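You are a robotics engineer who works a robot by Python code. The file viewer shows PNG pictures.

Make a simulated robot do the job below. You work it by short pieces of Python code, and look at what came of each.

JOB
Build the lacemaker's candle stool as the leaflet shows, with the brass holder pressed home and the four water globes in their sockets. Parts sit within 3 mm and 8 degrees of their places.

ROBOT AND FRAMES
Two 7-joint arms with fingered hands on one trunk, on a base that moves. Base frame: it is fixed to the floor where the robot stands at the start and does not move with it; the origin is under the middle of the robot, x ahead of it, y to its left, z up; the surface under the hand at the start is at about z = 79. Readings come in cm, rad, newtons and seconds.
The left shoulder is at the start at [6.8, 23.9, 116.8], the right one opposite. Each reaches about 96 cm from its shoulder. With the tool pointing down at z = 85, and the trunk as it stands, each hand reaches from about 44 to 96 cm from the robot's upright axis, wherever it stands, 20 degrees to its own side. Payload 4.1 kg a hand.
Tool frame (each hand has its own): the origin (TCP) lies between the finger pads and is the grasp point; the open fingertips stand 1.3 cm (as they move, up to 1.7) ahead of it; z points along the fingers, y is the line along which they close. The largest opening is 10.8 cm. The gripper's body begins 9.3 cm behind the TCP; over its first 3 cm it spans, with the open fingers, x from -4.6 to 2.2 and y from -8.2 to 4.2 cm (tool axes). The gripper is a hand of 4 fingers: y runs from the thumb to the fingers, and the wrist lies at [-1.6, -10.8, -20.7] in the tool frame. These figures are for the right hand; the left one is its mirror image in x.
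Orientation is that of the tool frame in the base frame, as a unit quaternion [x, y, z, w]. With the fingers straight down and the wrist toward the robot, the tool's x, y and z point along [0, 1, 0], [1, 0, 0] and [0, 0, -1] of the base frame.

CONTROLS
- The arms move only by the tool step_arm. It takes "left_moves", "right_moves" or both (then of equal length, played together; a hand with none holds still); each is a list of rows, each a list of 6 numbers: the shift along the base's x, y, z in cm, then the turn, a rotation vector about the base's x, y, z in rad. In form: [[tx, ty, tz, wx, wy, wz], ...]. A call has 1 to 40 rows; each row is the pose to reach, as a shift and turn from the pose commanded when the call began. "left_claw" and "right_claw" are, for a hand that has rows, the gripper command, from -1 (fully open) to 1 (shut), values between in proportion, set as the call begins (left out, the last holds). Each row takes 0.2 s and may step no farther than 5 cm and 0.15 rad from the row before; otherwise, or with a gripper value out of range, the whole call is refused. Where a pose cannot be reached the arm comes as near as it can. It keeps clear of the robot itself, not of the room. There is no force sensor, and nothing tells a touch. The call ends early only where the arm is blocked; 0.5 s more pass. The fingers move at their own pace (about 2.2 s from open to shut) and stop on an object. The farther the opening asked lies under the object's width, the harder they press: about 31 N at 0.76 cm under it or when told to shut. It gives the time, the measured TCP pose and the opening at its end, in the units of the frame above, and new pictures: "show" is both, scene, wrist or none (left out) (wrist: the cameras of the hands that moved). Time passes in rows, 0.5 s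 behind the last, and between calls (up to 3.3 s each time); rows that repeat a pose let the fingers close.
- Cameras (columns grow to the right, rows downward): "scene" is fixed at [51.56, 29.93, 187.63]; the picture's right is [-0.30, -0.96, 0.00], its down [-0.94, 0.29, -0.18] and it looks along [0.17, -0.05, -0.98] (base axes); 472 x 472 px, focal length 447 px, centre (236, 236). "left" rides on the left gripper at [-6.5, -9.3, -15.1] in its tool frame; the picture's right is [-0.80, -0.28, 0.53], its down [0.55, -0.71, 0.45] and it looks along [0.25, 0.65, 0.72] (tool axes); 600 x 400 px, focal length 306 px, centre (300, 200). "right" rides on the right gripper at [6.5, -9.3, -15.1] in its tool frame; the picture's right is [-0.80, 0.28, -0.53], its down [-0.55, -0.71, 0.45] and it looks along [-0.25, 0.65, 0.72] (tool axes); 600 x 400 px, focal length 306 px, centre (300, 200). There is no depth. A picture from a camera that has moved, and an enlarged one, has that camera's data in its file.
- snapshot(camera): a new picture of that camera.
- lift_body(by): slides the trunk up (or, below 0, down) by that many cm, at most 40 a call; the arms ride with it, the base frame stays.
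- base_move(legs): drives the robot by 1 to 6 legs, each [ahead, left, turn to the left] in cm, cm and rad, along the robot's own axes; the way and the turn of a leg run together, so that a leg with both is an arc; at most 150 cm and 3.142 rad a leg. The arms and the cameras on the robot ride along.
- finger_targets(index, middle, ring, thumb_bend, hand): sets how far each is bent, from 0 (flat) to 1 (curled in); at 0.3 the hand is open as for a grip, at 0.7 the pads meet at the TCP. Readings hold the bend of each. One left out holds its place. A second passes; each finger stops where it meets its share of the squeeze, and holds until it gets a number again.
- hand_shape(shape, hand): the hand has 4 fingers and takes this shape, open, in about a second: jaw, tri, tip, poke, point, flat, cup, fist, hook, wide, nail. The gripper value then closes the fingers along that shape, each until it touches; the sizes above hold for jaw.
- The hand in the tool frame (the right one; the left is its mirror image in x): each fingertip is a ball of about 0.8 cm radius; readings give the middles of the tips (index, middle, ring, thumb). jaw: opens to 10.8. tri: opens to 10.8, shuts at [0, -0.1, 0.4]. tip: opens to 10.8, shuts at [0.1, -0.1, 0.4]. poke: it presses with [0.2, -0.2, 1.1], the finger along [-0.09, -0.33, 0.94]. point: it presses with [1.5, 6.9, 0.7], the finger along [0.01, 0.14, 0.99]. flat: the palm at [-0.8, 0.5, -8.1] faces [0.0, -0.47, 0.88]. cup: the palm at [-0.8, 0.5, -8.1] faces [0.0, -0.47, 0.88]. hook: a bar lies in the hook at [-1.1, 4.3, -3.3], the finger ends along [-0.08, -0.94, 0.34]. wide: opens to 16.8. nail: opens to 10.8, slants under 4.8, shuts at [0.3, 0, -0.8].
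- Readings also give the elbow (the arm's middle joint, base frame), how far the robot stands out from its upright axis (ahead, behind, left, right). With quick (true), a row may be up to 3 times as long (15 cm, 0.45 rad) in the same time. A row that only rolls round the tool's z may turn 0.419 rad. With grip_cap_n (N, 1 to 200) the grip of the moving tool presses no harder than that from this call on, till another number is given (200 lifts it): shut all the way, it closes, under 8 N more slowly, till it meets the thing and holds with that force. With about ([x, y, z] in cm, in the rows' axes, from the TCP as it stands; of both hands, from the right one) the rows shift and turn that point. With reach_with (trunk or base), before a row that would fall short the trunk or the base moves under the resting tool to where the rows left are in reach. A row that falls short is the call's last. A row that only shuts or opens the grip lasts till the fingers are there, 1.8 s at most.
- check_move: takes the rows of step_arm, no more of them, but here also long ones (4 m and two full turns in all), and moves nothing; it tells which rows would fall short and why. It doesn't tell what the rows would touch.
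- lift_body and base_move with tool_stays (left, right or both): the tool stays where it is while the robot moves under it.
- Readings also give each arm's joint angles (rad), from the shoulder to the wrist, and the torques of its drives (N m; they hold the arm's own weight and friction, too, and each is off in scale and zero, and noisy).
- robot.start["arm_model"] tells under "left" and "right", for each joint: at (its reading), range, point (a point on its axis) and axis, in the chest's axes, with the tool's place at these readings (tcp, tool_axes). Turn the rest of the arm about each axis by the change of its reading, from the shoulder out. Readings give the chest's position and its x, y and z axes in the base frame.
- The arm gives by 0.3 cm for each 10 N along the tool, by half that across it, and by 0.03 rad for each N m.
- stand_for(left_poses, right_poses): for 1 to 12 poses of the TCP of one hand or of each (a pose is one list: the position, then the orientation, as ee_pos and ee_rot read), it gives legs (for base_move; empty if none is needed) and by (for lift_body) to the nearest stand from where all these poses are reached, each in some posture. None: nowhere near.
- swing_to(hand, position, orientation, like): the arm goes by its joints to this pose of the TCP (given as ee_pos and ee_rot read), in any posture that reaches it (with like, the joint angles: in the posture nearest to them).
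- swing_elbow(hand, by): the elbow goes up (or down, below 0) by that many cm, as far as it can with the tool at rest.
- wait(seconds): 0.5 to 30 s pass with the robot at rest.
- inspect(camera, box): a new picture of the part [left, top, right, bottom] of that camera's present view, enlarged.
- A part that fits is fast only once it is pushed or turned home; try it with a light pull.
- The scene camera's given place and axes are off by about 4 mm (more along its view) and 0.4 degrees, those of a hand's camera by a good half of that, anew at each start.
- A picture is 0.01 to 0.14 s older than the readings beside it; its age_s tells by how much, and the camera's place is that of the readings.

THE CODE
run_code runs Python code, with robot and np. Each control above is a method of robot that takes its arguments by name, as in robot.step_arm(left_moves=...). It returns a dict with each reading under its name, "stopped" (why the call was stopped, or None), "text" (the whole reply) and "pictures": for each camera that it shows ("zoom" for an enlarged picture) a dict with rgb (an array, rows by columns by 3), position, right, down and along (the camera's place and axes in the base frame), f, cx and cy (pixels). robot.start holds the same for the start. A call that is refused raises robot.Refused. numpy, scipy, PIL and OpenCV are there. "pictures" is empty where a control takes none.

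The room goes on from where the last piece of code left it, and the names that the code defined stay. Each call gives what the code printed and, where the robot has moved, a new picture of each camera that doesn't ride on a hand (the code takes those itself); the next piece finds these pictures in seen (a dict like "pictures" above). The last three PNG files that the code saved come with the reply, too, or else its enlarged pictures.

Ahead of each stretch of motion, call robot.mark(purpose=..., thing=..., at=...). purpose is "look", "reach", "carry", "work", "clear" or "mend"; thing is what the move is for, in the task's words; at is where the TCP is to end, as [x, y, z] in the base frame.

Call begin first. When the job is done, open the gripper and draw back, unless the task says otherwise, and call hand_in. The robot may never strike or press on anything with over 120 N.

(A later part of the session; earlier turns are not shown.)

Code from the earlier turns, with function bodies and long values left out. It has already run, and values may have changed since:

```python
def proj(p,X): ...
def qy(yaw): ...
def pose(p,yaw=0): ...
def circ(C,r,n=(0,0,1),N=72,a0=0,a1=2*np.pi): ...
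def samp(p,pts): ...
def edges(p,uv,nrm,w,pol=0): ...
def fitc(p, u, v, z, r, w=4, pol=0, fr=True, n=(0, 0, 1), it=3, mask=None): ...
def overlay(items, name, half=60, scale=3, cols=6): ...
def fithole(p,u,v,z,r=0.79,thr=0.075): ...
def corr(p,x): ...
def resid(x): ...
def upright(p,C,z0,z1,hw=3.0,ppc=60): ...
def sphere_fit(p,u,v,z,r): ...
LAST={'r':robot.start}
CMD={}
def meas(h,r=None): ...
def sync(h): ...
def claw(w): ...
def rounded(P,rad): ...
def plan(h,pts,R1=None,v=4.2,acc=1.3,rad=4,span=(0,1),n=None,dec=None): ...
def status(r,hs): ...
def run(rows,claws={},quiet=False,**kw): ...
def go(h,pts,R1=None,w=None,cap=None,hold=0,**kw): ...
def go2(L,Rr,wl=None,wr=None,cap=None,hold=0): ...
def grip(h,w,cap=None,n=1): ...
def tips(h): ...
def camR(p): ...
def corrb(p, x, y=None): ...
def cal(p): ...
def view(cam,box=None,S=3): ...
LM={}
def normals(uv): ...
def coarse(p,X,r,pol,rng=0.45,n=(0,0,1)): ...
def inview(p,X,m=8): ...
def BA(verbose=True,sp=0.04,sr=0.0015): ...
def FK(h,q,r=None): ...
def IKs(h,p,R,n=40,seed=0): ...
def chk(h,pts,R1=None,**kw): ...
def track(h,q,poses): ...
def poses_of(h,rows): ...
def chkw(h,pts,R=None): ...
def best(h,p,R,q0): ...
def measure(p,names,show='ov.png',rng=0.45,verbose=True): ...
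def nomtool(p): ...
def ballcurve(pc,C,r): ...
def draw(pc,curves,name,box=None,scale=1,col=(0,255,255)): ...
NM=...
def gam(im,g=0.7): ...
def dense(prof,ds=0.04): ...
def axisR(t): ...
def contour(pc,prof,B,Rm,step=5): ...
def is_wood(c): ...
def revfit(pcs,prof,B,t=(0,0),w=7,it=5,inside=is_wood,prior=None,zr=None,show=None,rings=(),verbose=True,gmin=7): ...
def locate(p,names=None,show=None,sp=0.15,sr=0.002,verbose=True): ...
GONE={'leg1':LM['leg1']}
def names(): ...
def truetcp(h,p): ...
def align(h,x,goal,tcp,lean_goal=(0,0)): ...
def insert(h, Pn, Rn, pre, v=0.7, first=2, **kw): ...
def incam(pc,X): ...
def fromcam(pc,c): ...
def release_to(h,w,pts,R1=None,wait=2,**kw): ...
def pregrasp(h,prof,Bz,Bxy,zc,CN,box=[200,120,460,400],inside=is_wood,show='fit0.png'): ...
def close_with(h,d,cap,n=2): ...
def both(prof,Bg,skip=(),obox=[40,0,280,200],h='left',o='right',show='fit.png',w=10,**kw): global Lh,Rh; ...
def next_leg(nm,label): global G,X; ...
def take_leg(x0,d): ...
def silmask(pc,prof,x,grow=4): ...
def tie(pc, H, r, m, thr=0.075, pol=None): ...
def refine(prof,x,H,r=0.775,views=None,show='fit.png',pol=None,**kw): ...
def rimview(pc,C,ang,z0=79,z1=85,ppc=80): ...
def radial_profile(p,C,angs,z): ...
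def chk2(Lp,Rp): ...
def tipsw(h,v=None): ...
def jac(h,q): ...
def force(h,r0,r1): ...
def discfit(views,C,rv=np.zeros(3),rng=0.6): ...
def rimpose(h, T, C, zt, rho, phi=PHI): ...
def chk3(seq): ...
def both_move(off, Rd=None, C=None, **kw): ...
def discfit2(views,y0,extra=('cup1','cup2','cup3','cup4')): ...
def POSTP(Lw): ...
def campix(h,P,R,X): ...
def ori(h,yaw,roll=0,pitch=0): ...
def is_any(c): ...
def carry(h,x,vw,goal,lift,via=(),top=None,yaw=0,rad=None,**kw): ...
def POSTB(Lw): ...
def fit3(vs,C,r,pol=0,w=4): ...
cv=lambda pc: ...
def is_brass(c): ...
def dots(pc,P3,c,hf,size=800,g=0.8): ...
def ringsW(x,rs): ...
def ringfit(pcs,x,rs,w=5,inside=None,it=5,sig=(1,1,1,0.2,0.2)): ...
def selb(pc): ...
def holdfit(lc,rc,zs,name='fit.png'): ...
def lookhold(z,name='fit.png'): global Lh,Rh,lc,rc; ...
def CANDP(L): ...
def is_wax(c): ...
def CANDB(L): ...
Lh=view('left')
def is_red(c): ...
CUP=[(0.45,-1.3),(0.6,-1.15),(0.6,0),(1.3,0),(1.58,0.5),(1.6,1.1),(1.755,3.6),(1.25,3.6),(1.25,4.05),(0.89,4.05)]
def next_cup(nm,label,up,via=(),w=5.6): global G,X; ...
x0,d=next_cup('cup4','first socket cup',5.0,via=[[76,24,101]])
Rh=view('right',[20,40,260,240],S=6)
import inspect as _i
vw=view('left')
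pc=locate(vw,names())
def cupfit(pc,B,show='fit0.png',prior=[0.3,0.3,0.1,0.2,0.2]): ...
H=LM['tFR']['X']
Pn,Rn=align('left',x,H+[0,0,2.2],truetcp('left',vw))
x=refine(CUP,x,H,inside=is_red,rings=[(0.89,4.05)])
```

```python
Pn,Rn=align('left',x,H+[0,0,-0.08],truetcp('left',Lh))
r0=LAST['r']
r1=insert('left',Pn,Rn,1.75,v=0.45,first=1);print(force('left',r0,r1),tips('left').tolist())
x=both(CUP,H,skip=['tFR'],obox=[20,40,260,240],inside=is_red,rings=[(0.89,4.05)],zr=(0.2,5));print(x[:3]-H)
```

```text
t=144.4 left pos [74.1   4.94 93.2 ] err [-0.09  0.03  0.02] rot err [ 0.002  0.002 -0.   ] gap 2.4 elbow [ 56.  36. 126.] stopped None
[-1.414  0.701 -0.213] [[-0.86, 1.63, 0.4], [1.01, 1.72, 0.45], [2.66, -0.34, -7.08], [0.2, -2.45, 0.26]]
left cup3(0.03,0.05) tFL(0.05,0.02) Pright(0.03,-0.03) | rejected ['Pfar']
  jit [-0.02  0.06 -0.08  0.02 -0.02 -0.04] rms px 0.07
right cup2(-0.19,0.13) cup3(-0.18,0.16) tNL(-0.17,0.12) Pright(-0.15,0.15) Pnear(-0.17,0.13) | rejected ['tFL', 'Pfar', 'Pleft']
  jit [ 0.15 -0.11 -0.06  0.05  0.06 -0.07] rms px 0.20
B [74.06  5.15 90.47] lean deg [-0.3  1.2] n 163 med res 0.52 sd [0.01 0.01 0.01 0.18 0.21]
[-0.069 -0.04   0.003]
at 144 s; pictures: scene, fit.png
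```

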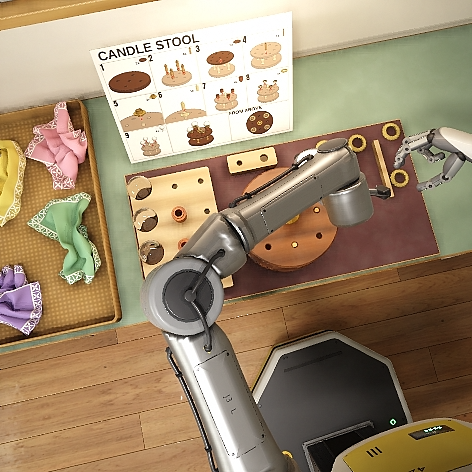

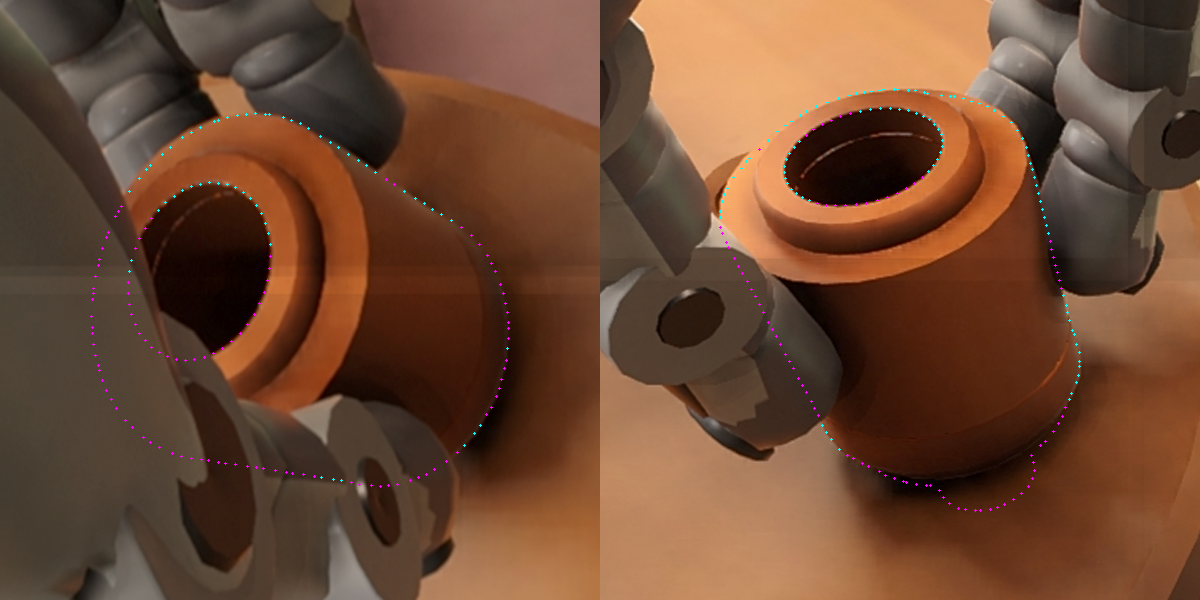

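```python
GONE['tFR']=1
x0,d=next_cup('cup3','socket cup',5.2,via=[[78.5,14,98.6],[78.2,27,96.5]])
```

```text
t=150.1 left pos [77.97 34.6  85.11] err [ 0.02 -0.03 -0.02] rot err [ 0.001 -0.001 -0.004] gap 5.58 elbow [ 46.  57. 121.] stopped None
left  | rejected []
B [77.86 34.75 82.23] lean deg [ 0.1 -0. ] n 127 med res 0.27 sd [0.01 0.01 0.02 0.12 0.11]
[77.95  34.762 86.275]
grasp error [-0.071 -0.052  0.044]
at 150 s; pictures: scene, fit0.png
```

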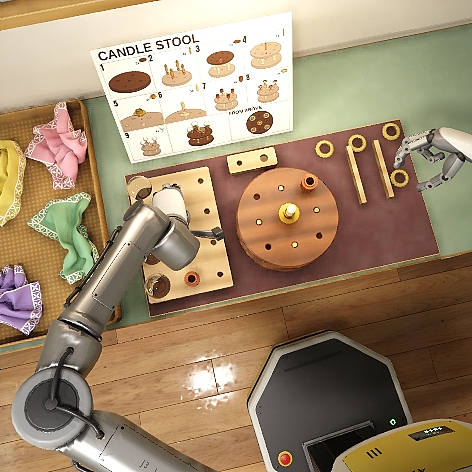

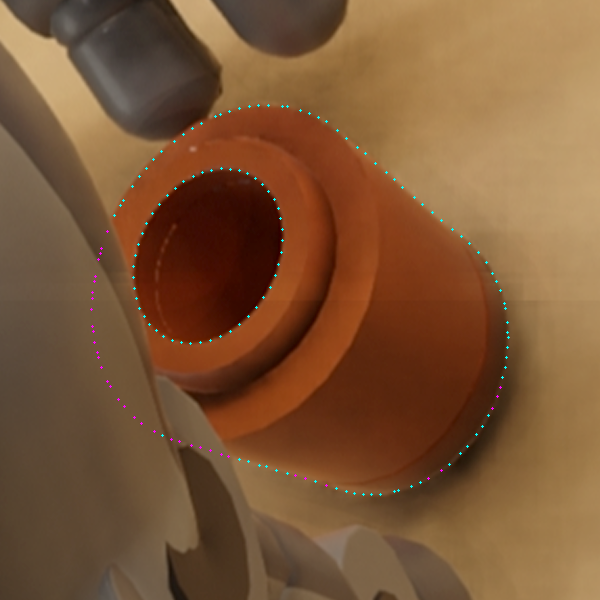

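```python
d=d+[-0.08,0.08,0]
close_with('left',d,10)
vw=view('left');pc=locate(vw,names())
x=cupfit(pc,x0[:3])
H=LM['tFL']['X']
Pn,Rn=align('left',x,H+[0,0,2.2],truetcp('left',vw));print(Pn,np.degrees((Rn*qy(0).inv()).as_rotvec()))
```

```text
t=153.4 left pos [77.77 34.62 85.12] err [-0.03 -0.04 -0.05] rot err [ 0.001 -0.001 -0.004] gap 2.69 elbow [ 46.  57. 122.] stopped None
[[-0.89, 1.79, 0.38], [0.97, 2.06, 0.35], [2.74, -0.5, -7.1], [0.06, -2.16, 0.31]]
left  | rejected []
B [77.7  34.83 82.47] lean deg [0.3 2.2] n 99 med res 0.27 sd [0.03 0.01 0.04 0.2  0.19]
[75.296 16.465 95.363] [ 2.179 -0.255  0.   ]
at 153 s; pictures: scene, fit0.png
```

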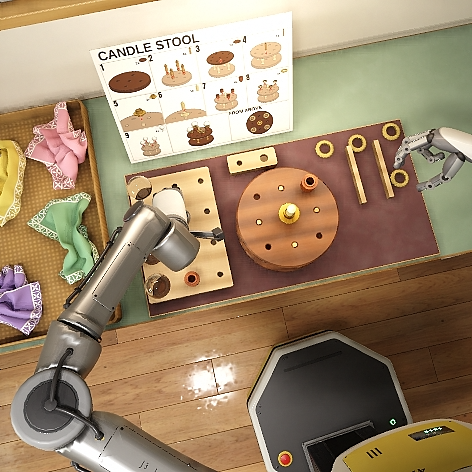

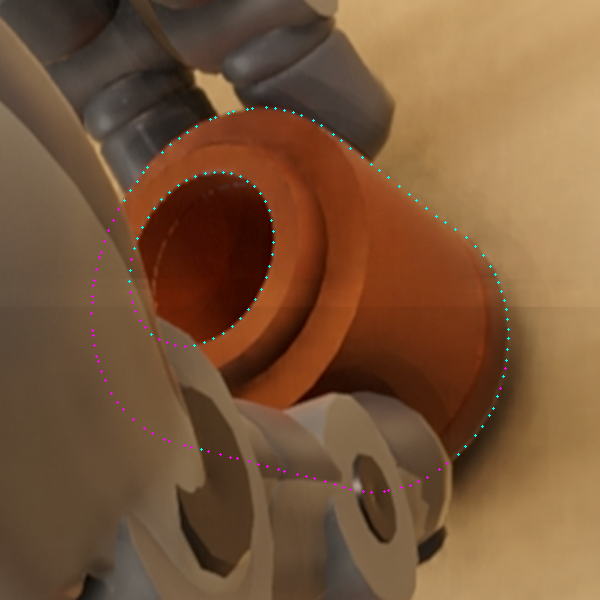

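```python
robot.mark(purpose='carry',thing='socket cup',at=list(map(float,Pn-[0,0,2.2])))
carry('left',x,vw,H+[0,0,2.2],lift=7,via=[[77,28,97.0]],top=97.0,rad=[4.5,4,1.7])
x=both(CUP,H+[0,0,2.2],skip=['tFL'],obox=[20,40,260,240],inside=is_red,rings=[(0.89,4.05)])
x=refine(CUP,x,H,inside=is_red,rings=[(0.89,4.05)])
```

```text
t=157.1 left pos [75.38 16.41 95.39] err [ 0.08 -0.05  0.03] rot err [-0.007  0.002  0.   ] gap 2.39 elbow [ 53.  47. 127.] stopped None
[[-0.89, 1.79, 0.38], [0.99, 2.06, 0.47], [2.74, -0.5, -7.1], [0.06, -2.16, 0.31]]
left Pfar(-0.01,0.01) Pleft(-0.02,0.02) | rejected []
  jit [ 0.03 -0.01 -0.04 -0.   -0.    0.  ] rms px 0.01
right cup2(-0.19,0.11) tNL(-0.16,0.10) Pright(-0.14,0.13) Pnear(-0.16,0.12) | rejected ['Pfar', 'Pleft']
  jit [ 0.13 -0.1  -0.05  0.05  0.04 -0.08] rms px 0.33
B [75.46 16.58 92.66] lean deg [-4.4 -1.8] n 172 med res 0.88 sd [0.01 0.01 0.01 0.16 0.18]
tie left (array([ 1. , -0.4]), 47, 0.19)
tie right (array([ 0.6, -0.3]), 90, 0.38)
B [75.53 16.68 92.44] lean deg [-3.1 -1.4] n 198 med res 0.69 sd [0.01 0.01 0.01 0.16 0.16]
offset from hole [ 0.33 -0.06  1.96]
at 157 s; pictures: scene, fit.png
```

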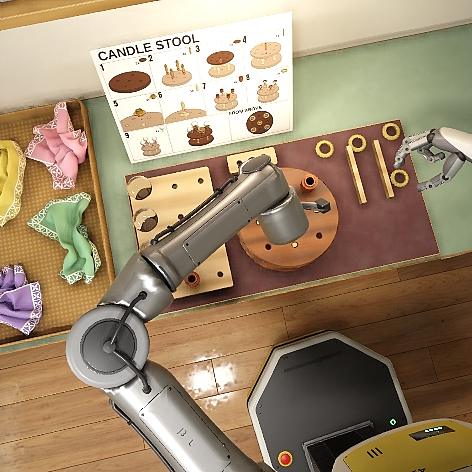

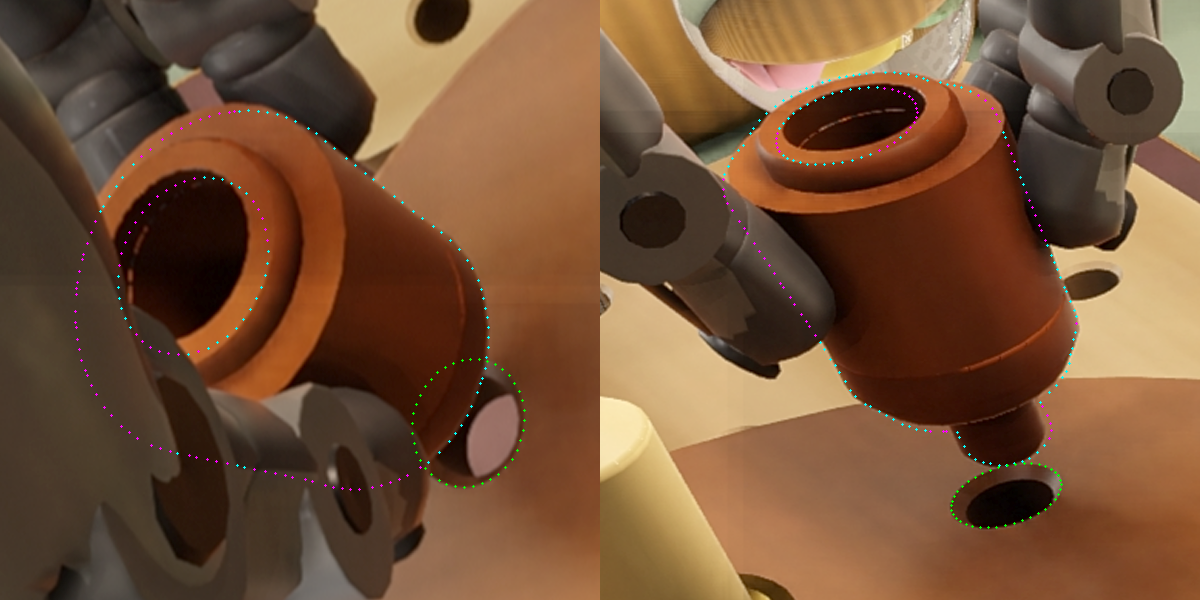

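```python
def multifit(pcs,prof,B,show=None,w=8,dB=0.15,dl=0.05,**kw):
    best=None;out=[]
    for t0 in [(0,0),(0,dl),(0,-dl),(dl,0),(-dl,0)]:
      for b in [(0,0,0),(dB,0,0),(-dB,0,0),(0,dB,0),(0,-dB,0)][:5 if t0==(0,0) else 1]:
        x,data=revfit(pcs,prof,np.array(B)+b,t0,w=w,it=6,verbose=False,**kw);s=0
        for pc_,M,nr,e,Wt in data:
            r=((proj(pc_,M@axisR(x[3:]).T+x[:3])-e)*nr).sum(1);s+=(Wt*(np.abs(r)<0.9)).sum()
        out.append((round(s),np.round(x[:3],2).tolist(),np.round(np.degrees(x[3:]),1).tolist()))
        if best is None or s>best[0]: best=(s,x)
    for o in sorted(out,reverse=True)[:3]: print(o)
    x,_=revfit(pcs,prof,best[1][:3],best[1][3:],w=3.5,it=4,show=show,**kw);return x
CK=dict(inside=is_red,rings=[(0.89,4.05)])
x=multifit([cal(Lh),cal(Rh)],CUP,x[:3],**CK)
x=refine(CUP,x,H,**CK)
```

```text
(143, [75.48, 16.61, 92.43], [0.4, 1.1])
(143, [75.48, 16.61, 92.43], [0.4, 1.1])
(143, [75.48, 16.6, 92.43], [0.4, 1.1])
B [75.48 16.61 92.44] lean deg [0.4 0.9] n 218 med res 0.54 sd [0.01 0.01 0.01 0.12 0.17]
tie left (array([ 1. , -0.4]), 48, 0.18)
tie right (array([ 0.6, -0.3]), 72, 0.41)
B [75.48 16.64 92.43] lean deg [0.3 0.6] n 223 med res 0.62 sd [0.01 0.01 0.01 0.12 0.17]
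offset from hole [ 0.27 -0.1   1.96]
at 157 s; pictures: fit.png
```

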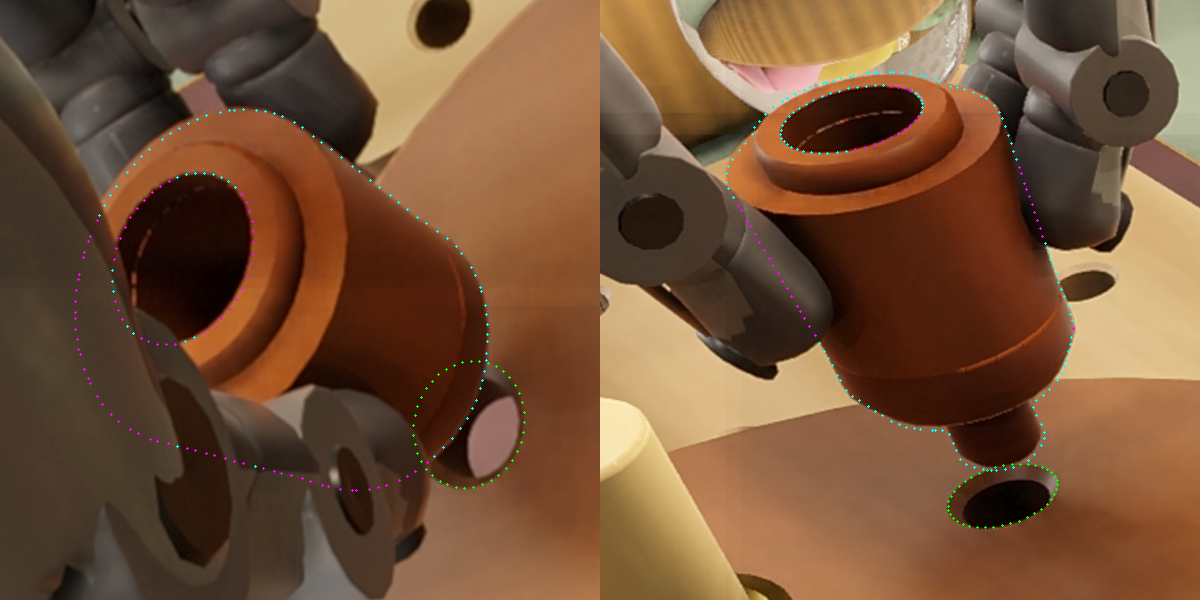

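```python
Pn,Rn=align('left',x,H+[0,0,-0.08],truetcp('left',Lh))
r0=LAST['r']
r1=insert('left',Pn,Rn,1.75,v=0.45,first=2);print(force('left',r0,r1),tips('left').tolist())
def both2(prof,Bg,skip=(),obox=[20,40,260,240],h='left',o='right',show='fit.png',**kw):
    global Lh,Rh
    Lh=view(h);Rh=view(o,obox,S=6 if (obox[2]-obox[0])<=300 else 4);nm=[k for k in names() if k not in skip]
    return multifit([locate(Lh,nm),locate(Rh,nm)],prof,Bg,show=show,**kw)
x=both2(CUP,H,skip=['tFL'],zr=(0.2,5),**CK);print(x[:3]-H)
```

```text
t=158.8 left pos [74.99 16.46 93.37] err [-0.02 -0.08  0.05] rot err [ 0.002  0.002 -0.003] gap 2.39 elbow [ 53.  46. 126.] stopped None
[-1.166  0.617  0.453] [[-0.89, 1.79, 0.38], [1.01, 1.98, 0.44], [2.74, -0.5, -7.1], [0.06, -2.16, 0.31]]
left Pfar(-0.12,-0.08) Pleft(-0.09,-0.13) | rejected []
  jit [ 0.07  0.07  0.1   0.01  0.01 -0.04] rms px 0.03
right cup2(-0.19,0.12) tNL(-0.20,0.11) Pright(-0.14,0.14) Pnear(-0.18,0.12) | rejected ['Pfar', 'Pleft']
  jit [ 0.17 -0.06 -0.12  0.1   0.13 -0.08] rms px 0.25
(95, [75.13, 16.7, 90.42], [-0.1, 0.9])
(93, [75.13, 16.7, 90.42], [-0.1, 0.9])
(91, [75.13, 16.7, 90.42], [-0.2, 1.0])
B [75.13 16.7  90.42] lean deg [-0.2  1. ] n 139 med res 0.62 sd [0.01 0.02 0.01 0.19 0.32]
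[-0.075 -0.045 -0.051]
at 159 s; pictures: scene, fit.png
```

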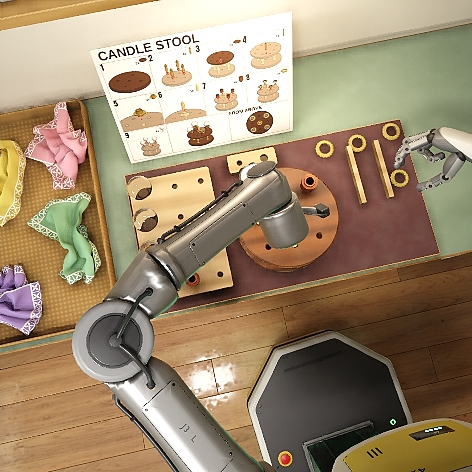

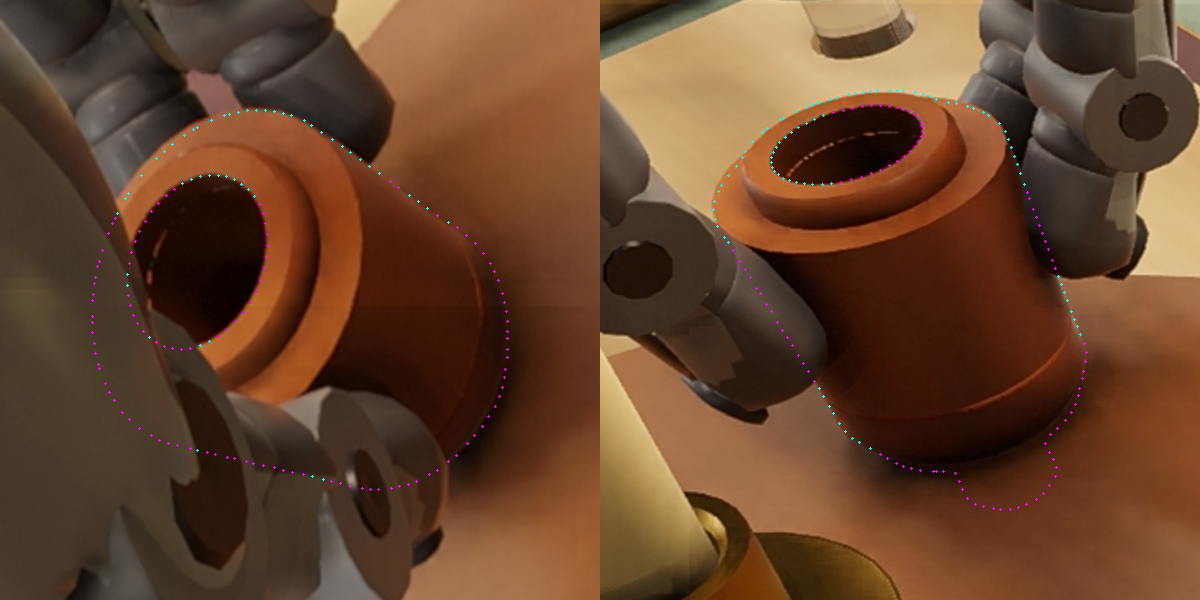

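```python
GONE['tFL']=1
x0,d=next_cup('cup2','socket cup',5.0,via=[[72,28,97.3]])
```

```text
t=163.7 left pos [70.13 35.5  85.13] err [-0.06  0.15  0.  ] rot err [ 0.003  0.    -0.003] gap 5.48 elbow [ 43.  61. 123.] stopped None
left  | rejected []
B [70.2  35.43 82.27] lean deg [0. 0.] n 128 med res 0.29 sd [0.01 0.01 0.02 0.12 0.12]
[70.189 35.479 86.277]
grasp error [-0.022 -0.154 -0.085]
at 164 s; pictures: scene, fit0.png
```

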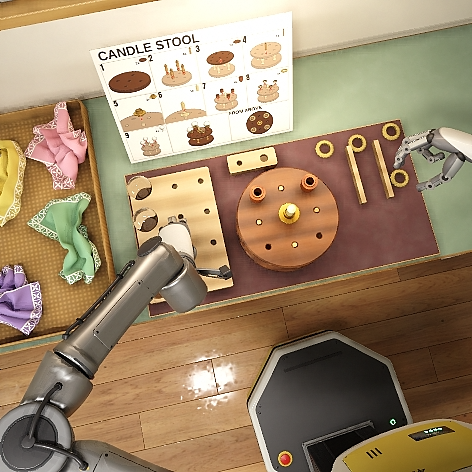

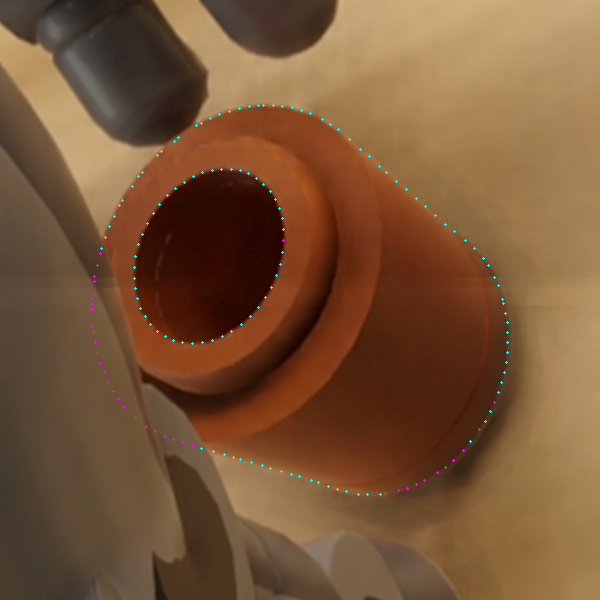

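```python
d=d+[-0.04,0.08,0]
close_with('left',d,10)
vw=view('left');pc=locate(vw,names())
x=cupfit(pc,x0[:3],prior=[0.1,0.1,0.04,0.2,0.2])
H=LM['tNR']['X']
Pn,Rn=align('left',x,H+[0,0,2.2],truetcp('left',vw));print(Pn,np.degrees((Rn*qy(0).inv()).as_rotvec()))
print(chk('left',[CMD['left'][0]+[0,0,7],[63.5,24,97],[62,12,97],[Pn[0],Pn[1],97],Pn,Pn-[0,0,2.3]],Rn))
```

```text
t=166.6 left pos [70.17 35.29 85.03] err [ 0.04  0.02 -0.01] rot err [ 0.001 -0.001 -0.003] gap 2.51 elbow [ 43.  61. 123.] stopped None
[[-0.92, 1.71, 0.44], [0.89, 1.92, 0.36], [2.66, -0.34, -7.18], [0.09, -2.36, 0.33]]
left  | rejected []
B [70.21 35.62 82.31] lean deg [0.1 0.4] n 85 med res 0.25 sd [0.02 0.01 0.03 0.27 0.24]
[62.484  5.896 95.395] [ 0.444 -0.06   0.   ]
every row is in reach
at 167 s; pictures: scene, fit0.png
```

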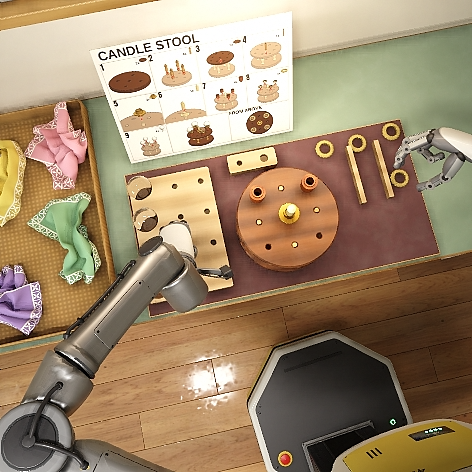

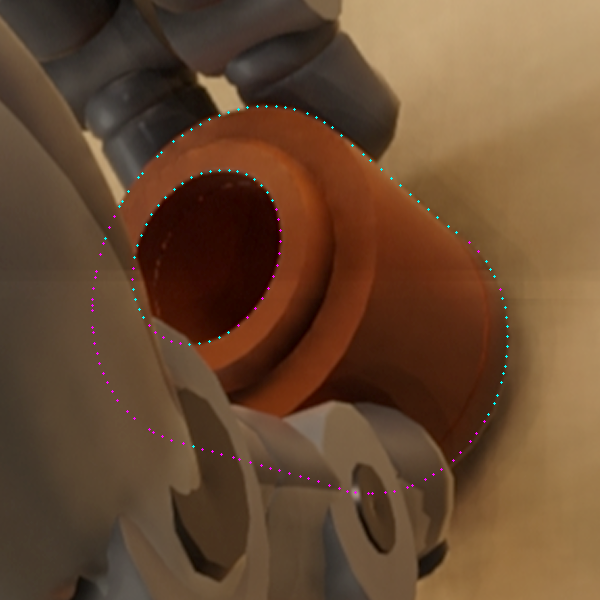

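```python
robot.mark(purpose='carry',thing='socket cup',at=list(map(float,Pn-[0,0,2.2])))
carry('left',x,vw,H+[0,0,2.2],lift=7,via=[[63.2,25,97.0]],top=97.0,rad=[4.5,6,1.7])
x=both2(CUP,H+[0,0,2.2],skip=['tNR'],**CK)
x=refine(CUP,x,H,**CK)
```

```text
t=170.1 left pos [62.54  5.66 95.4 ] err [ 0.06 -0.24  0.  ] rot err [-0.004  0.002 -0.003] gap 2.39 elbow [ 55.  38. 128.] stopped None
[[-1.01, 1.59, 0.36], [0.92, 1.92, 0.43], [2.66, -0.34, -7.18], [0.09, -2.36, 0.33]]
left tNL(-0.09,0.02) Pright(-0.09,0.01) Pnear(0.28,-0.35) | rejected ['Pfar', 'Pleft']
  jit [ 0.05  0.02  0.05 -0.18 -0.   -0.2 ] rms px 8.53
right tNL(-0.19,0.09) Pright(-0.14,0.12) Pnear(0.01,0.27) | rejected ['Pfar', 'Pleft']
  jit [-0.   -0.24  0.18 -0.12 -0.04 -0.27] rms px 4.28
(134, [62.43, 5.92, 92.62], [1.1, 2.7])
(132, [62.45, 5.91, 92.62], [1.0, 3.1])
(122, [62.45, 5.92, 92.61], [0.9, 2.9])
B [62.46  5.92 92.6 ] lean deg [0.7 2.9] n 182 med res 0.67 sd [0.01 0.01 0.01 0.13 0.16]
tie left (array([-0.9,  0.3]), 27, 0.24)
tie right None
B [62.46  5.89 92.61] lean deg [0.8 3.1] n 183 med res 0.76 sd [0.01 0.01 0.01 0.12 0.15]
offset from hole [-0.11 -0.38  2.15]
at 170 s; pictures: scene, fit.png
```

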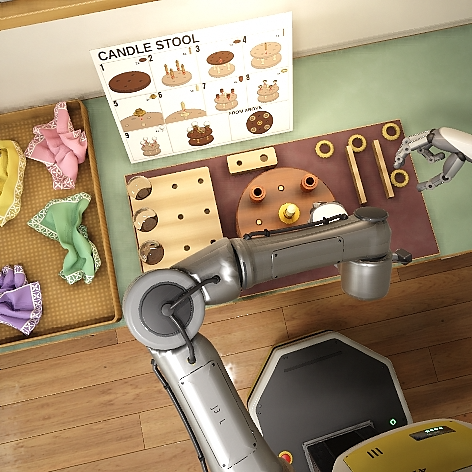

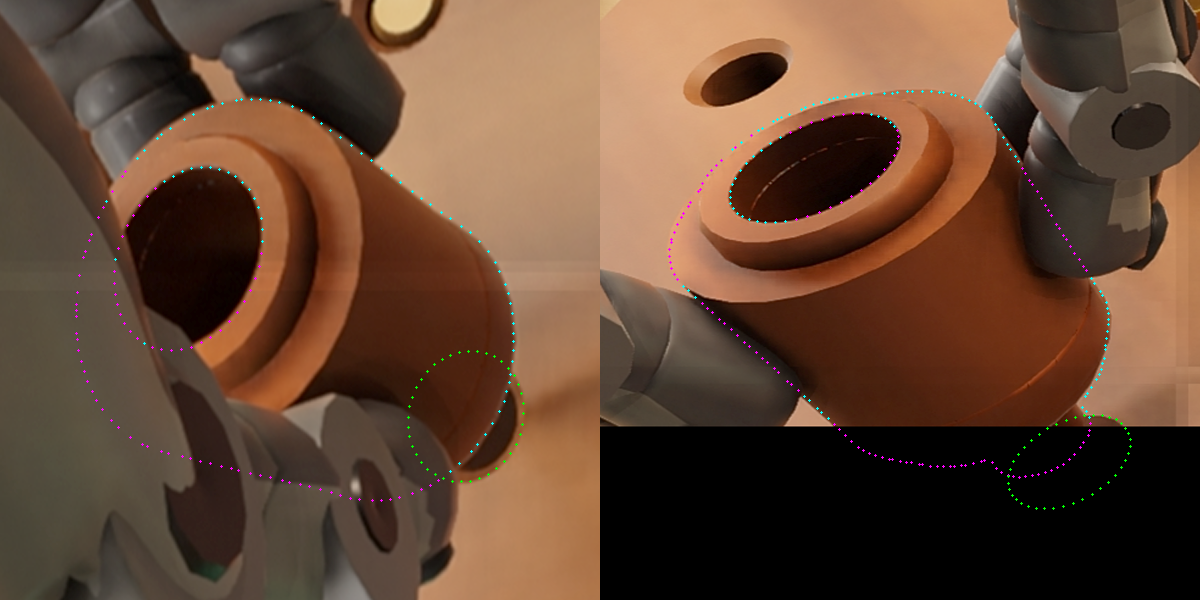

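```python
x=both2(CUP,x[:3],skip=['tNR','Pnear'],obox=[20,100,260,300],**CK)
x=refine(CUP,x,H,**CK)
```

```text
left tNL(-0.09,0.02) Pright(-0.09,0.01) | rejected ['Pfar', 'Pleft']
  jit [ 0.1  -0.   -0.02 -0.   -0.   -0.01] rms px 0.01
right tNL(-0.19,0.09) Pright(-0.14,0.12) | rejected ['Pfar', 'Pleft']
  jit [ 0.09 -0.11 -0.03  0.05  0.02 -0.17] rms px 0.05
(144, [62.49, 5.91, 92.57], [1.0, 2.4])
(143, [62.48, 5.91, 92.58], [1.1, 2.3])
(142, [62.48, 5.92, 92.57], [1.0, 2.3])
B [62.48  5.92 92.57] lean deg [1.  2.3] n 232 med res 0.67 sd [0.   0.01 0.01 0.08 0.12]
tie left (array([-0.4, -1.1]), 27, 0.32)
tie right (array([ 0.3, -0.5]), 60, 0.27)
B [62.48  5.93 92.56] lean deg [1.1 2.4] n 234 med res 0.71 sd [0.   0.01 0.01 0.08 0.12]
offset from hole [-0.1  -0.34  2.09]
at 170 s; pictures: fit.png
```

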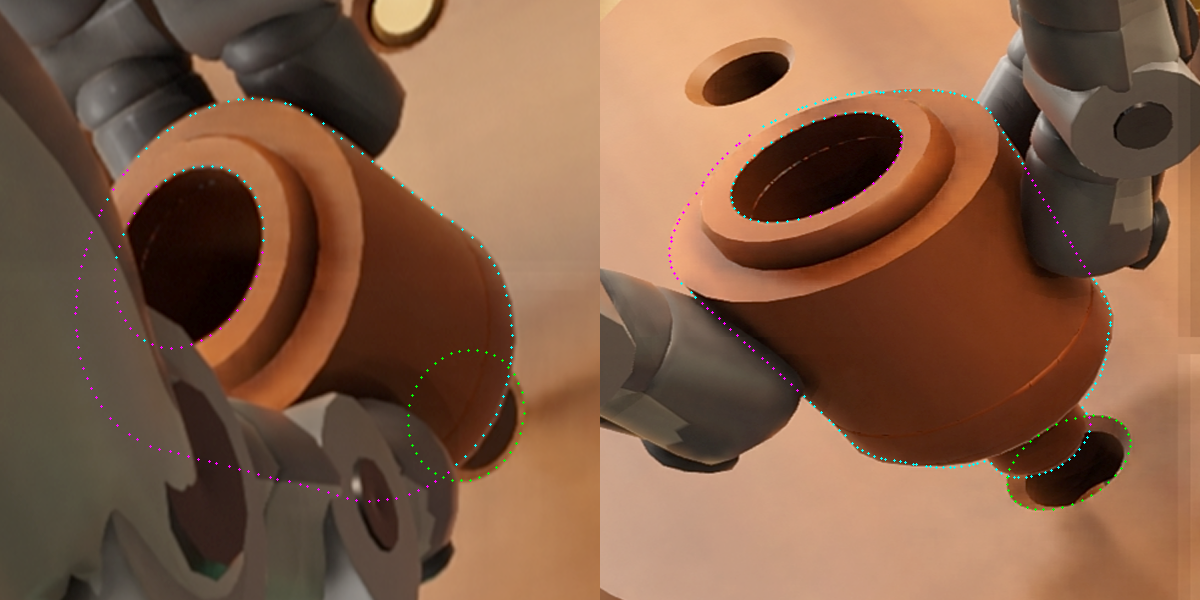

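```python
s=robot.snapshot(camera='left');print(s.get('left_ee_pos'),meas('left')[0],CMD['left'][0])
t_,M_=NM['left'];P_,R_=meas('left');print(P_+R_.apply(t_),s['pictures']['left']['position'])
```

```text
None [62.54  5.66 95.4 ] [62.484  5.896 95.395]
[ 53.243  -0.878 110.485] [ 53.21  -0.84 110.5 ]
at 170 s; pictures: none, as the robot has not moved
```

```python
def errc(h,v,k=0.5):
    e=truetcp(h,v)-CMD[h][0];return e
Pn,Rn=align('left',x,H+[0,0,-0.08],truetcp('left',Lh));Pn=Pn+[0.04,-0.12,0]
r0=LAST['r']
r1=insert('left',Pn,Rn,1.75,v=0.45,first=2);print(force('left',r0,r1),tips('left').tolist())
x=both2(CUP,H,skip=['tNR','Pnear'],obox=[20,100,260,300],zr=(0.2,5),**CK);print(x[:3]-H)
```

```text
t=172.6 left pos [62.58  5.99 93.34] err [ 0.01 -0.01  0.13] rot err [-0.004  0.003 -0.003] gap 2.6 elbow [ 56.  37. 127.] stopped None
[-0.556  0.083 -0.063] [[-0.88, 1.62, 0.39], [0.89, 1.88, 0.36], [2.66, -0.34, -7.18], [0.09, -2.36, 0.33]]
left Pright(-0.00,-0.06) | rejected ['tNL', 'Pfar', 'Pleft']
  jit [-0.01  0.06  0.01  0.   -0.    0.  ] rms px 0.01
right tNL(-0.18,0.11) Pright(-0.14,0.13) | rejected ['Pfar', 'Pleft']
  jit [ 0.09 -0.12 -0.04  0.05  0.02 -0.17] rms px 0.05
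(108, [62.55, 6.27, 90.44], [-0.5, -0.2])
(107, [62.55, 6.28, 90.44], [-0.4, -0.2])
(107, [62.55, 6.27, 90.44], [-0.5, -0.2])
B [62.55  6.28 90.44] lean deg [-0.4 -0.2] n 167 med res 0.55 sd [0.01 0.01 0.01 0.12 0.19]
[-0.024  0.011 -0.024]
at 173 s; pictures: scene, fit.png
```

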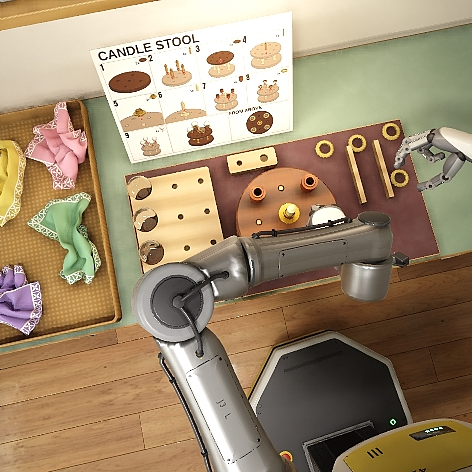

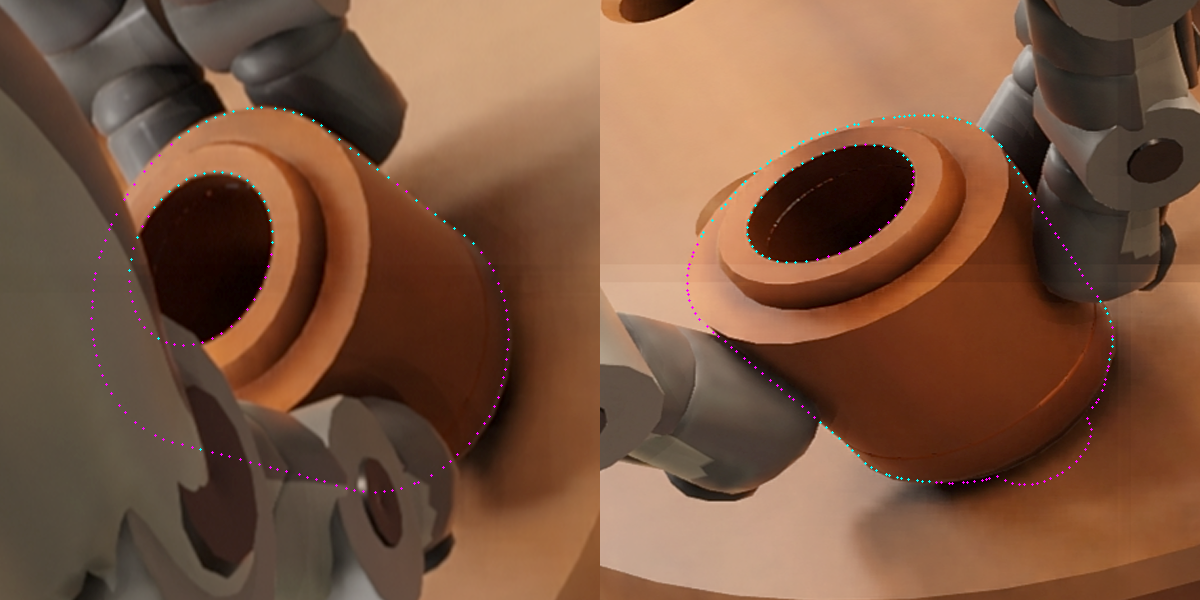

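```python
GONE['tNR']=1
x0,d=next_cup('cup1','socket cup',5.2,via=[[61.0,12,98.6],[61.8,28,96.5]])
```

```text
t=178.2 left pos [62.38 36.13 85.21] err [-0.05  0.07  0.09] rot err [ 0.    -0.003 -0.003] gap 5.54 elbow [ 39.  63. 124.] stopped None
left  | rejected []
B [62.41 36.19 82.26] lean deg [ 0.1 -0. ] n 138 med res 0.32 sd [0.01 0.01 0.02 0.12 0.12]
[62.43  36.191 86.273]
grasp error [-0.084 -0.099 -0.068]
at 178 s; pictures: scene, fit0.png
```

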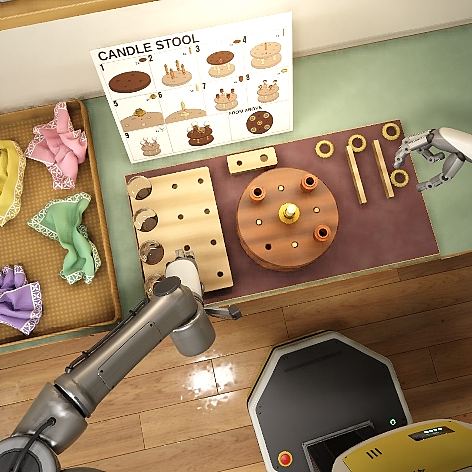

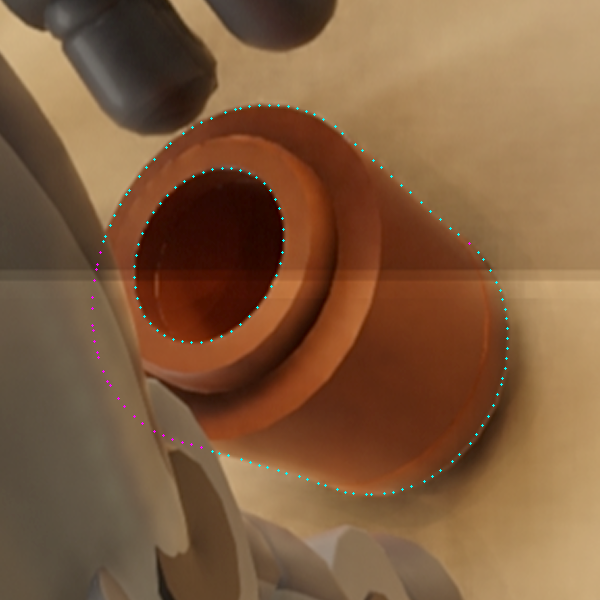

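```python
d=d+[-0.04,0.08,0]
close_with('left',d,10)
vw=view('left');pc=locate(vw,names())
x=cupfit(pc,x0[:3],prior=[0.1,0.1,0.04,0.2,0.2])
H=LM['tNL']['X']
Pn,Rn=align('left',x,H+[0,0,2.2],truetcp('left',vw));print(Pn,np.degrees((Rn*qy(0).inv()).as_rotvec()))
assert np.abs(np.degrees(x[3:])).max()<4
robot.mark(purpose='carry',thing='socket cup',at=list(map(float,Pn-[0,0,2.2])))
carry('left',x,vw,H+[0,0,2.2],lift=7,via=[[62.9,29,97.0]],top=97.0,rad=[4.5,4,1.7])
x=both2(CUP,H+[0,0,2.2],skip=['tNL'],obox=[0,60,240,260],**CK)
x=refine(CUP,x,H,**CK)
```

```text
t=181.3 left pos [62.48 36.09 85.14] err [0.17 0.05 0.09] rot err [ 0.    -0.003 -0.003] gap 2.36 elbow [ 39.  63. 124.] stopped None
[[-1.03, 1.7, 0.37], [0.88, 1.93, 0.44], [2.65, -0.45, -7.08], [0.11, -2.32, 0.27]]
left  | rejected []
B [62.22 36.21 82.32] lean deg [-0.2  1.6] n 93 med res 0.26 sd [0.02 0.01 0.03 0.21 0.2 ]
[63.753 17.566 95.412] [ 1.62   0.192 -0.   ]
t=185.0 left pos [63.76 17.61 95.34] err [ 0.01  0.04 -0.07] rot err [ 0.001 -0.002 -0.   ] gap 2.44 elbow [ 51.  50. 129.] stopped None
[[-0.88, 1.59, 0.4], [0.88, 1.93, 0.44], [2.65, -0.45, -7.08], [0.11, -2.32, 0.27]]
left Pright(-0.10,0.01) Pnear(-0.11,0.00) Pleft(-0.18,-0.16) | rejected ['Pfar']
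  jit [-0.02 -0.03  0.24  0.47  0.02  0.14] rms px 1.09
right Pright(-0.14,0.13) | rejected ['Pfar', 'Pnear', 'Pleft']
  jit [ 0.15 -0.08 -0.04 -0.01 -0.01 -0.02] rms px 0.01
(134, [63.74, 17.92, 92.63], [1.3, -0.5])
(133, [63.74, 17.92, 92.63], [1.3, -0.5])
(132, [63.74, 17.92, 92.63], [1.3, -0.5])
B [63.74 17.92 92.63] lean deg [ 1.3 -0.4] n 233 med res 0.73 sd [0.   0.01 0.   0.09 0.15]
tie left (array([-1.2,  3.1]), 50, 0.24)
tie right (array([0.2, 2.3]), 90, 0.36)
B [63.75 17.84 92.69] lean deg [ 1.3 -0.1] n 235 med res 0.73 sd [0.   0.01 0.01 0.1  0.15]
offset from hole [0.1  0.02 2.2 ]
at 185 s; pictures: scene, fit0.png, fit.png
```

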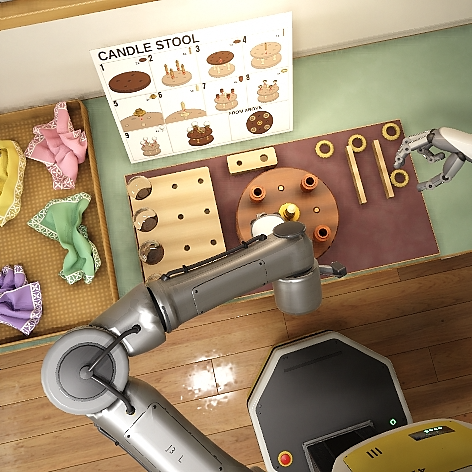

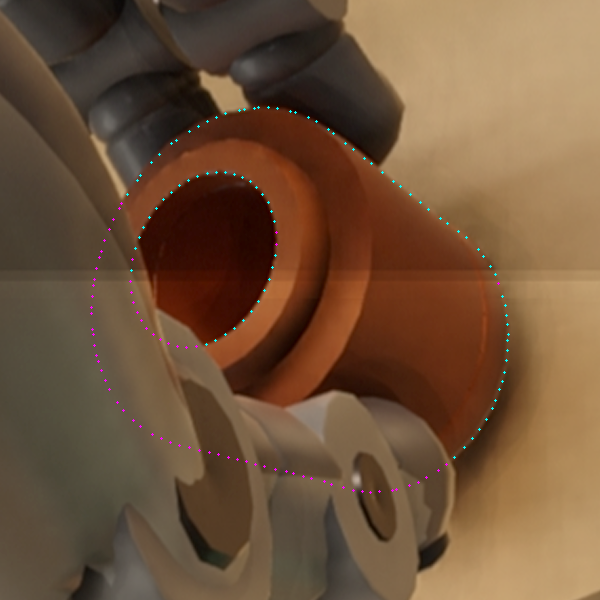

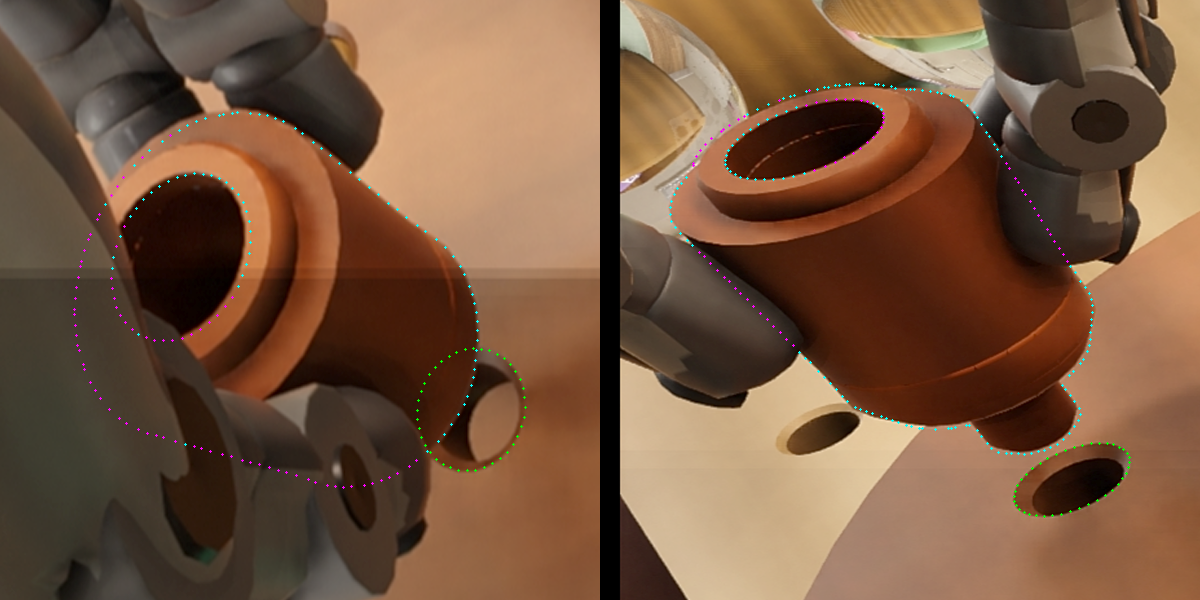

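```python
lc=locate(Lh,['Pright','Pnear']);Rh['jit']=np.array([0.09,-0.12,-0.04,0.05/57.3,0.02/57.3,-0.17/57.3])
x=multifit([lc,cal(Rh)],CUP,x[:3],**CK)
x=refine(CUP,x,H,**CK)
assert np.abs(x[:2]-H[:2]).max()<0.4
Pn,Rn=align('left',x,H+[0,0,-0.08],truetcp('left',Lh))
r0=LAST['r']
r1=insert('left',Pn,Rn,1.75,v=0.45,first=1);print(force('left',r0,r1),tips('left').tolist())
x=both2(CUP,H,skip=['tNL','Pleft'],obox=[0,60,240,260],zr=(0.2,5),show='fit2.png',**CK);print(x[:3]-H)
```

```text
left Pright(-0.10,0.01) Pnear(-0.11,0.00) | rejected []
  jit [ 0.11 -0.01  0.01  0.02  0.01 -0.07] rms px 0.06
(149, [63.75, 17.81, 92.65], [1.3, 0.7])
(147, [63.75, 17.81, 92.65], [1.3, 0.7])
(146, [63.75, 17.82, 92.65], [1.3, 0.7])
B [63.75 17.82 92.66] lean deg [1.3 0.6] n 222 med res 0.63 sd [0.   0.01 0.   0.09 0.16]
tie left (array([ 1.5, -0.2]), 50, 0.14)
tie right (array([0.4, 0.6]), 85, 0.4)
B [63.76 17.86 92.66] lean deg [1.3 0.3] n 226 med res 0.54 sd [0.   0.01 0.   0.09 0.15]
offset from hole [0.1  0.04 2.18]
t=186.5 left pos [63.53 17.46 93.16] err [-0.06 -0.05  0.  ] rot err [-0.001  0.    -0.   ] gap 2.42 elbow [ 51.  49. 127.] stopped None
[-0.257  0.393 -0.735] [[-0.88, 1.59, 0.4], [0.88, 1.93, 0.44], [2.65, -0.45, -7.08], [0.11, -2.32, 0.27]]
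left Pfar(-0.15,0.02) Pright(-0.09,0.07) Pnear(-0.05,0.03) | rejected []
  jit [-0.01 -0.04  0.13  0.04 -0.01  0.04] rms px 0.14
right Pright(-0.15,0.13) | rejected ['Pfar', 'Pnear']
  jit [ 0.15 -0.08 -0.04 -0.01 -0.01 -0.02] rms px 0.01
(93, [63.6, 17.79, 90.42], [0.0, 0.1])
(90, [63.6, 17.79, 90.41], [0.0, 0.2])
(89, [63.6, 17.79, 90.41], [0.1, 0.2])
B [63.6  17.79 90.42] lean deg [0.1 0.1] n 154 med res 0.69 sd [0.01 0.01 0.01 0.14 0.21]
[-0.055 -0.026 -0.071]
at 186 s; pictures: scene, fit.png, fit2.png
```

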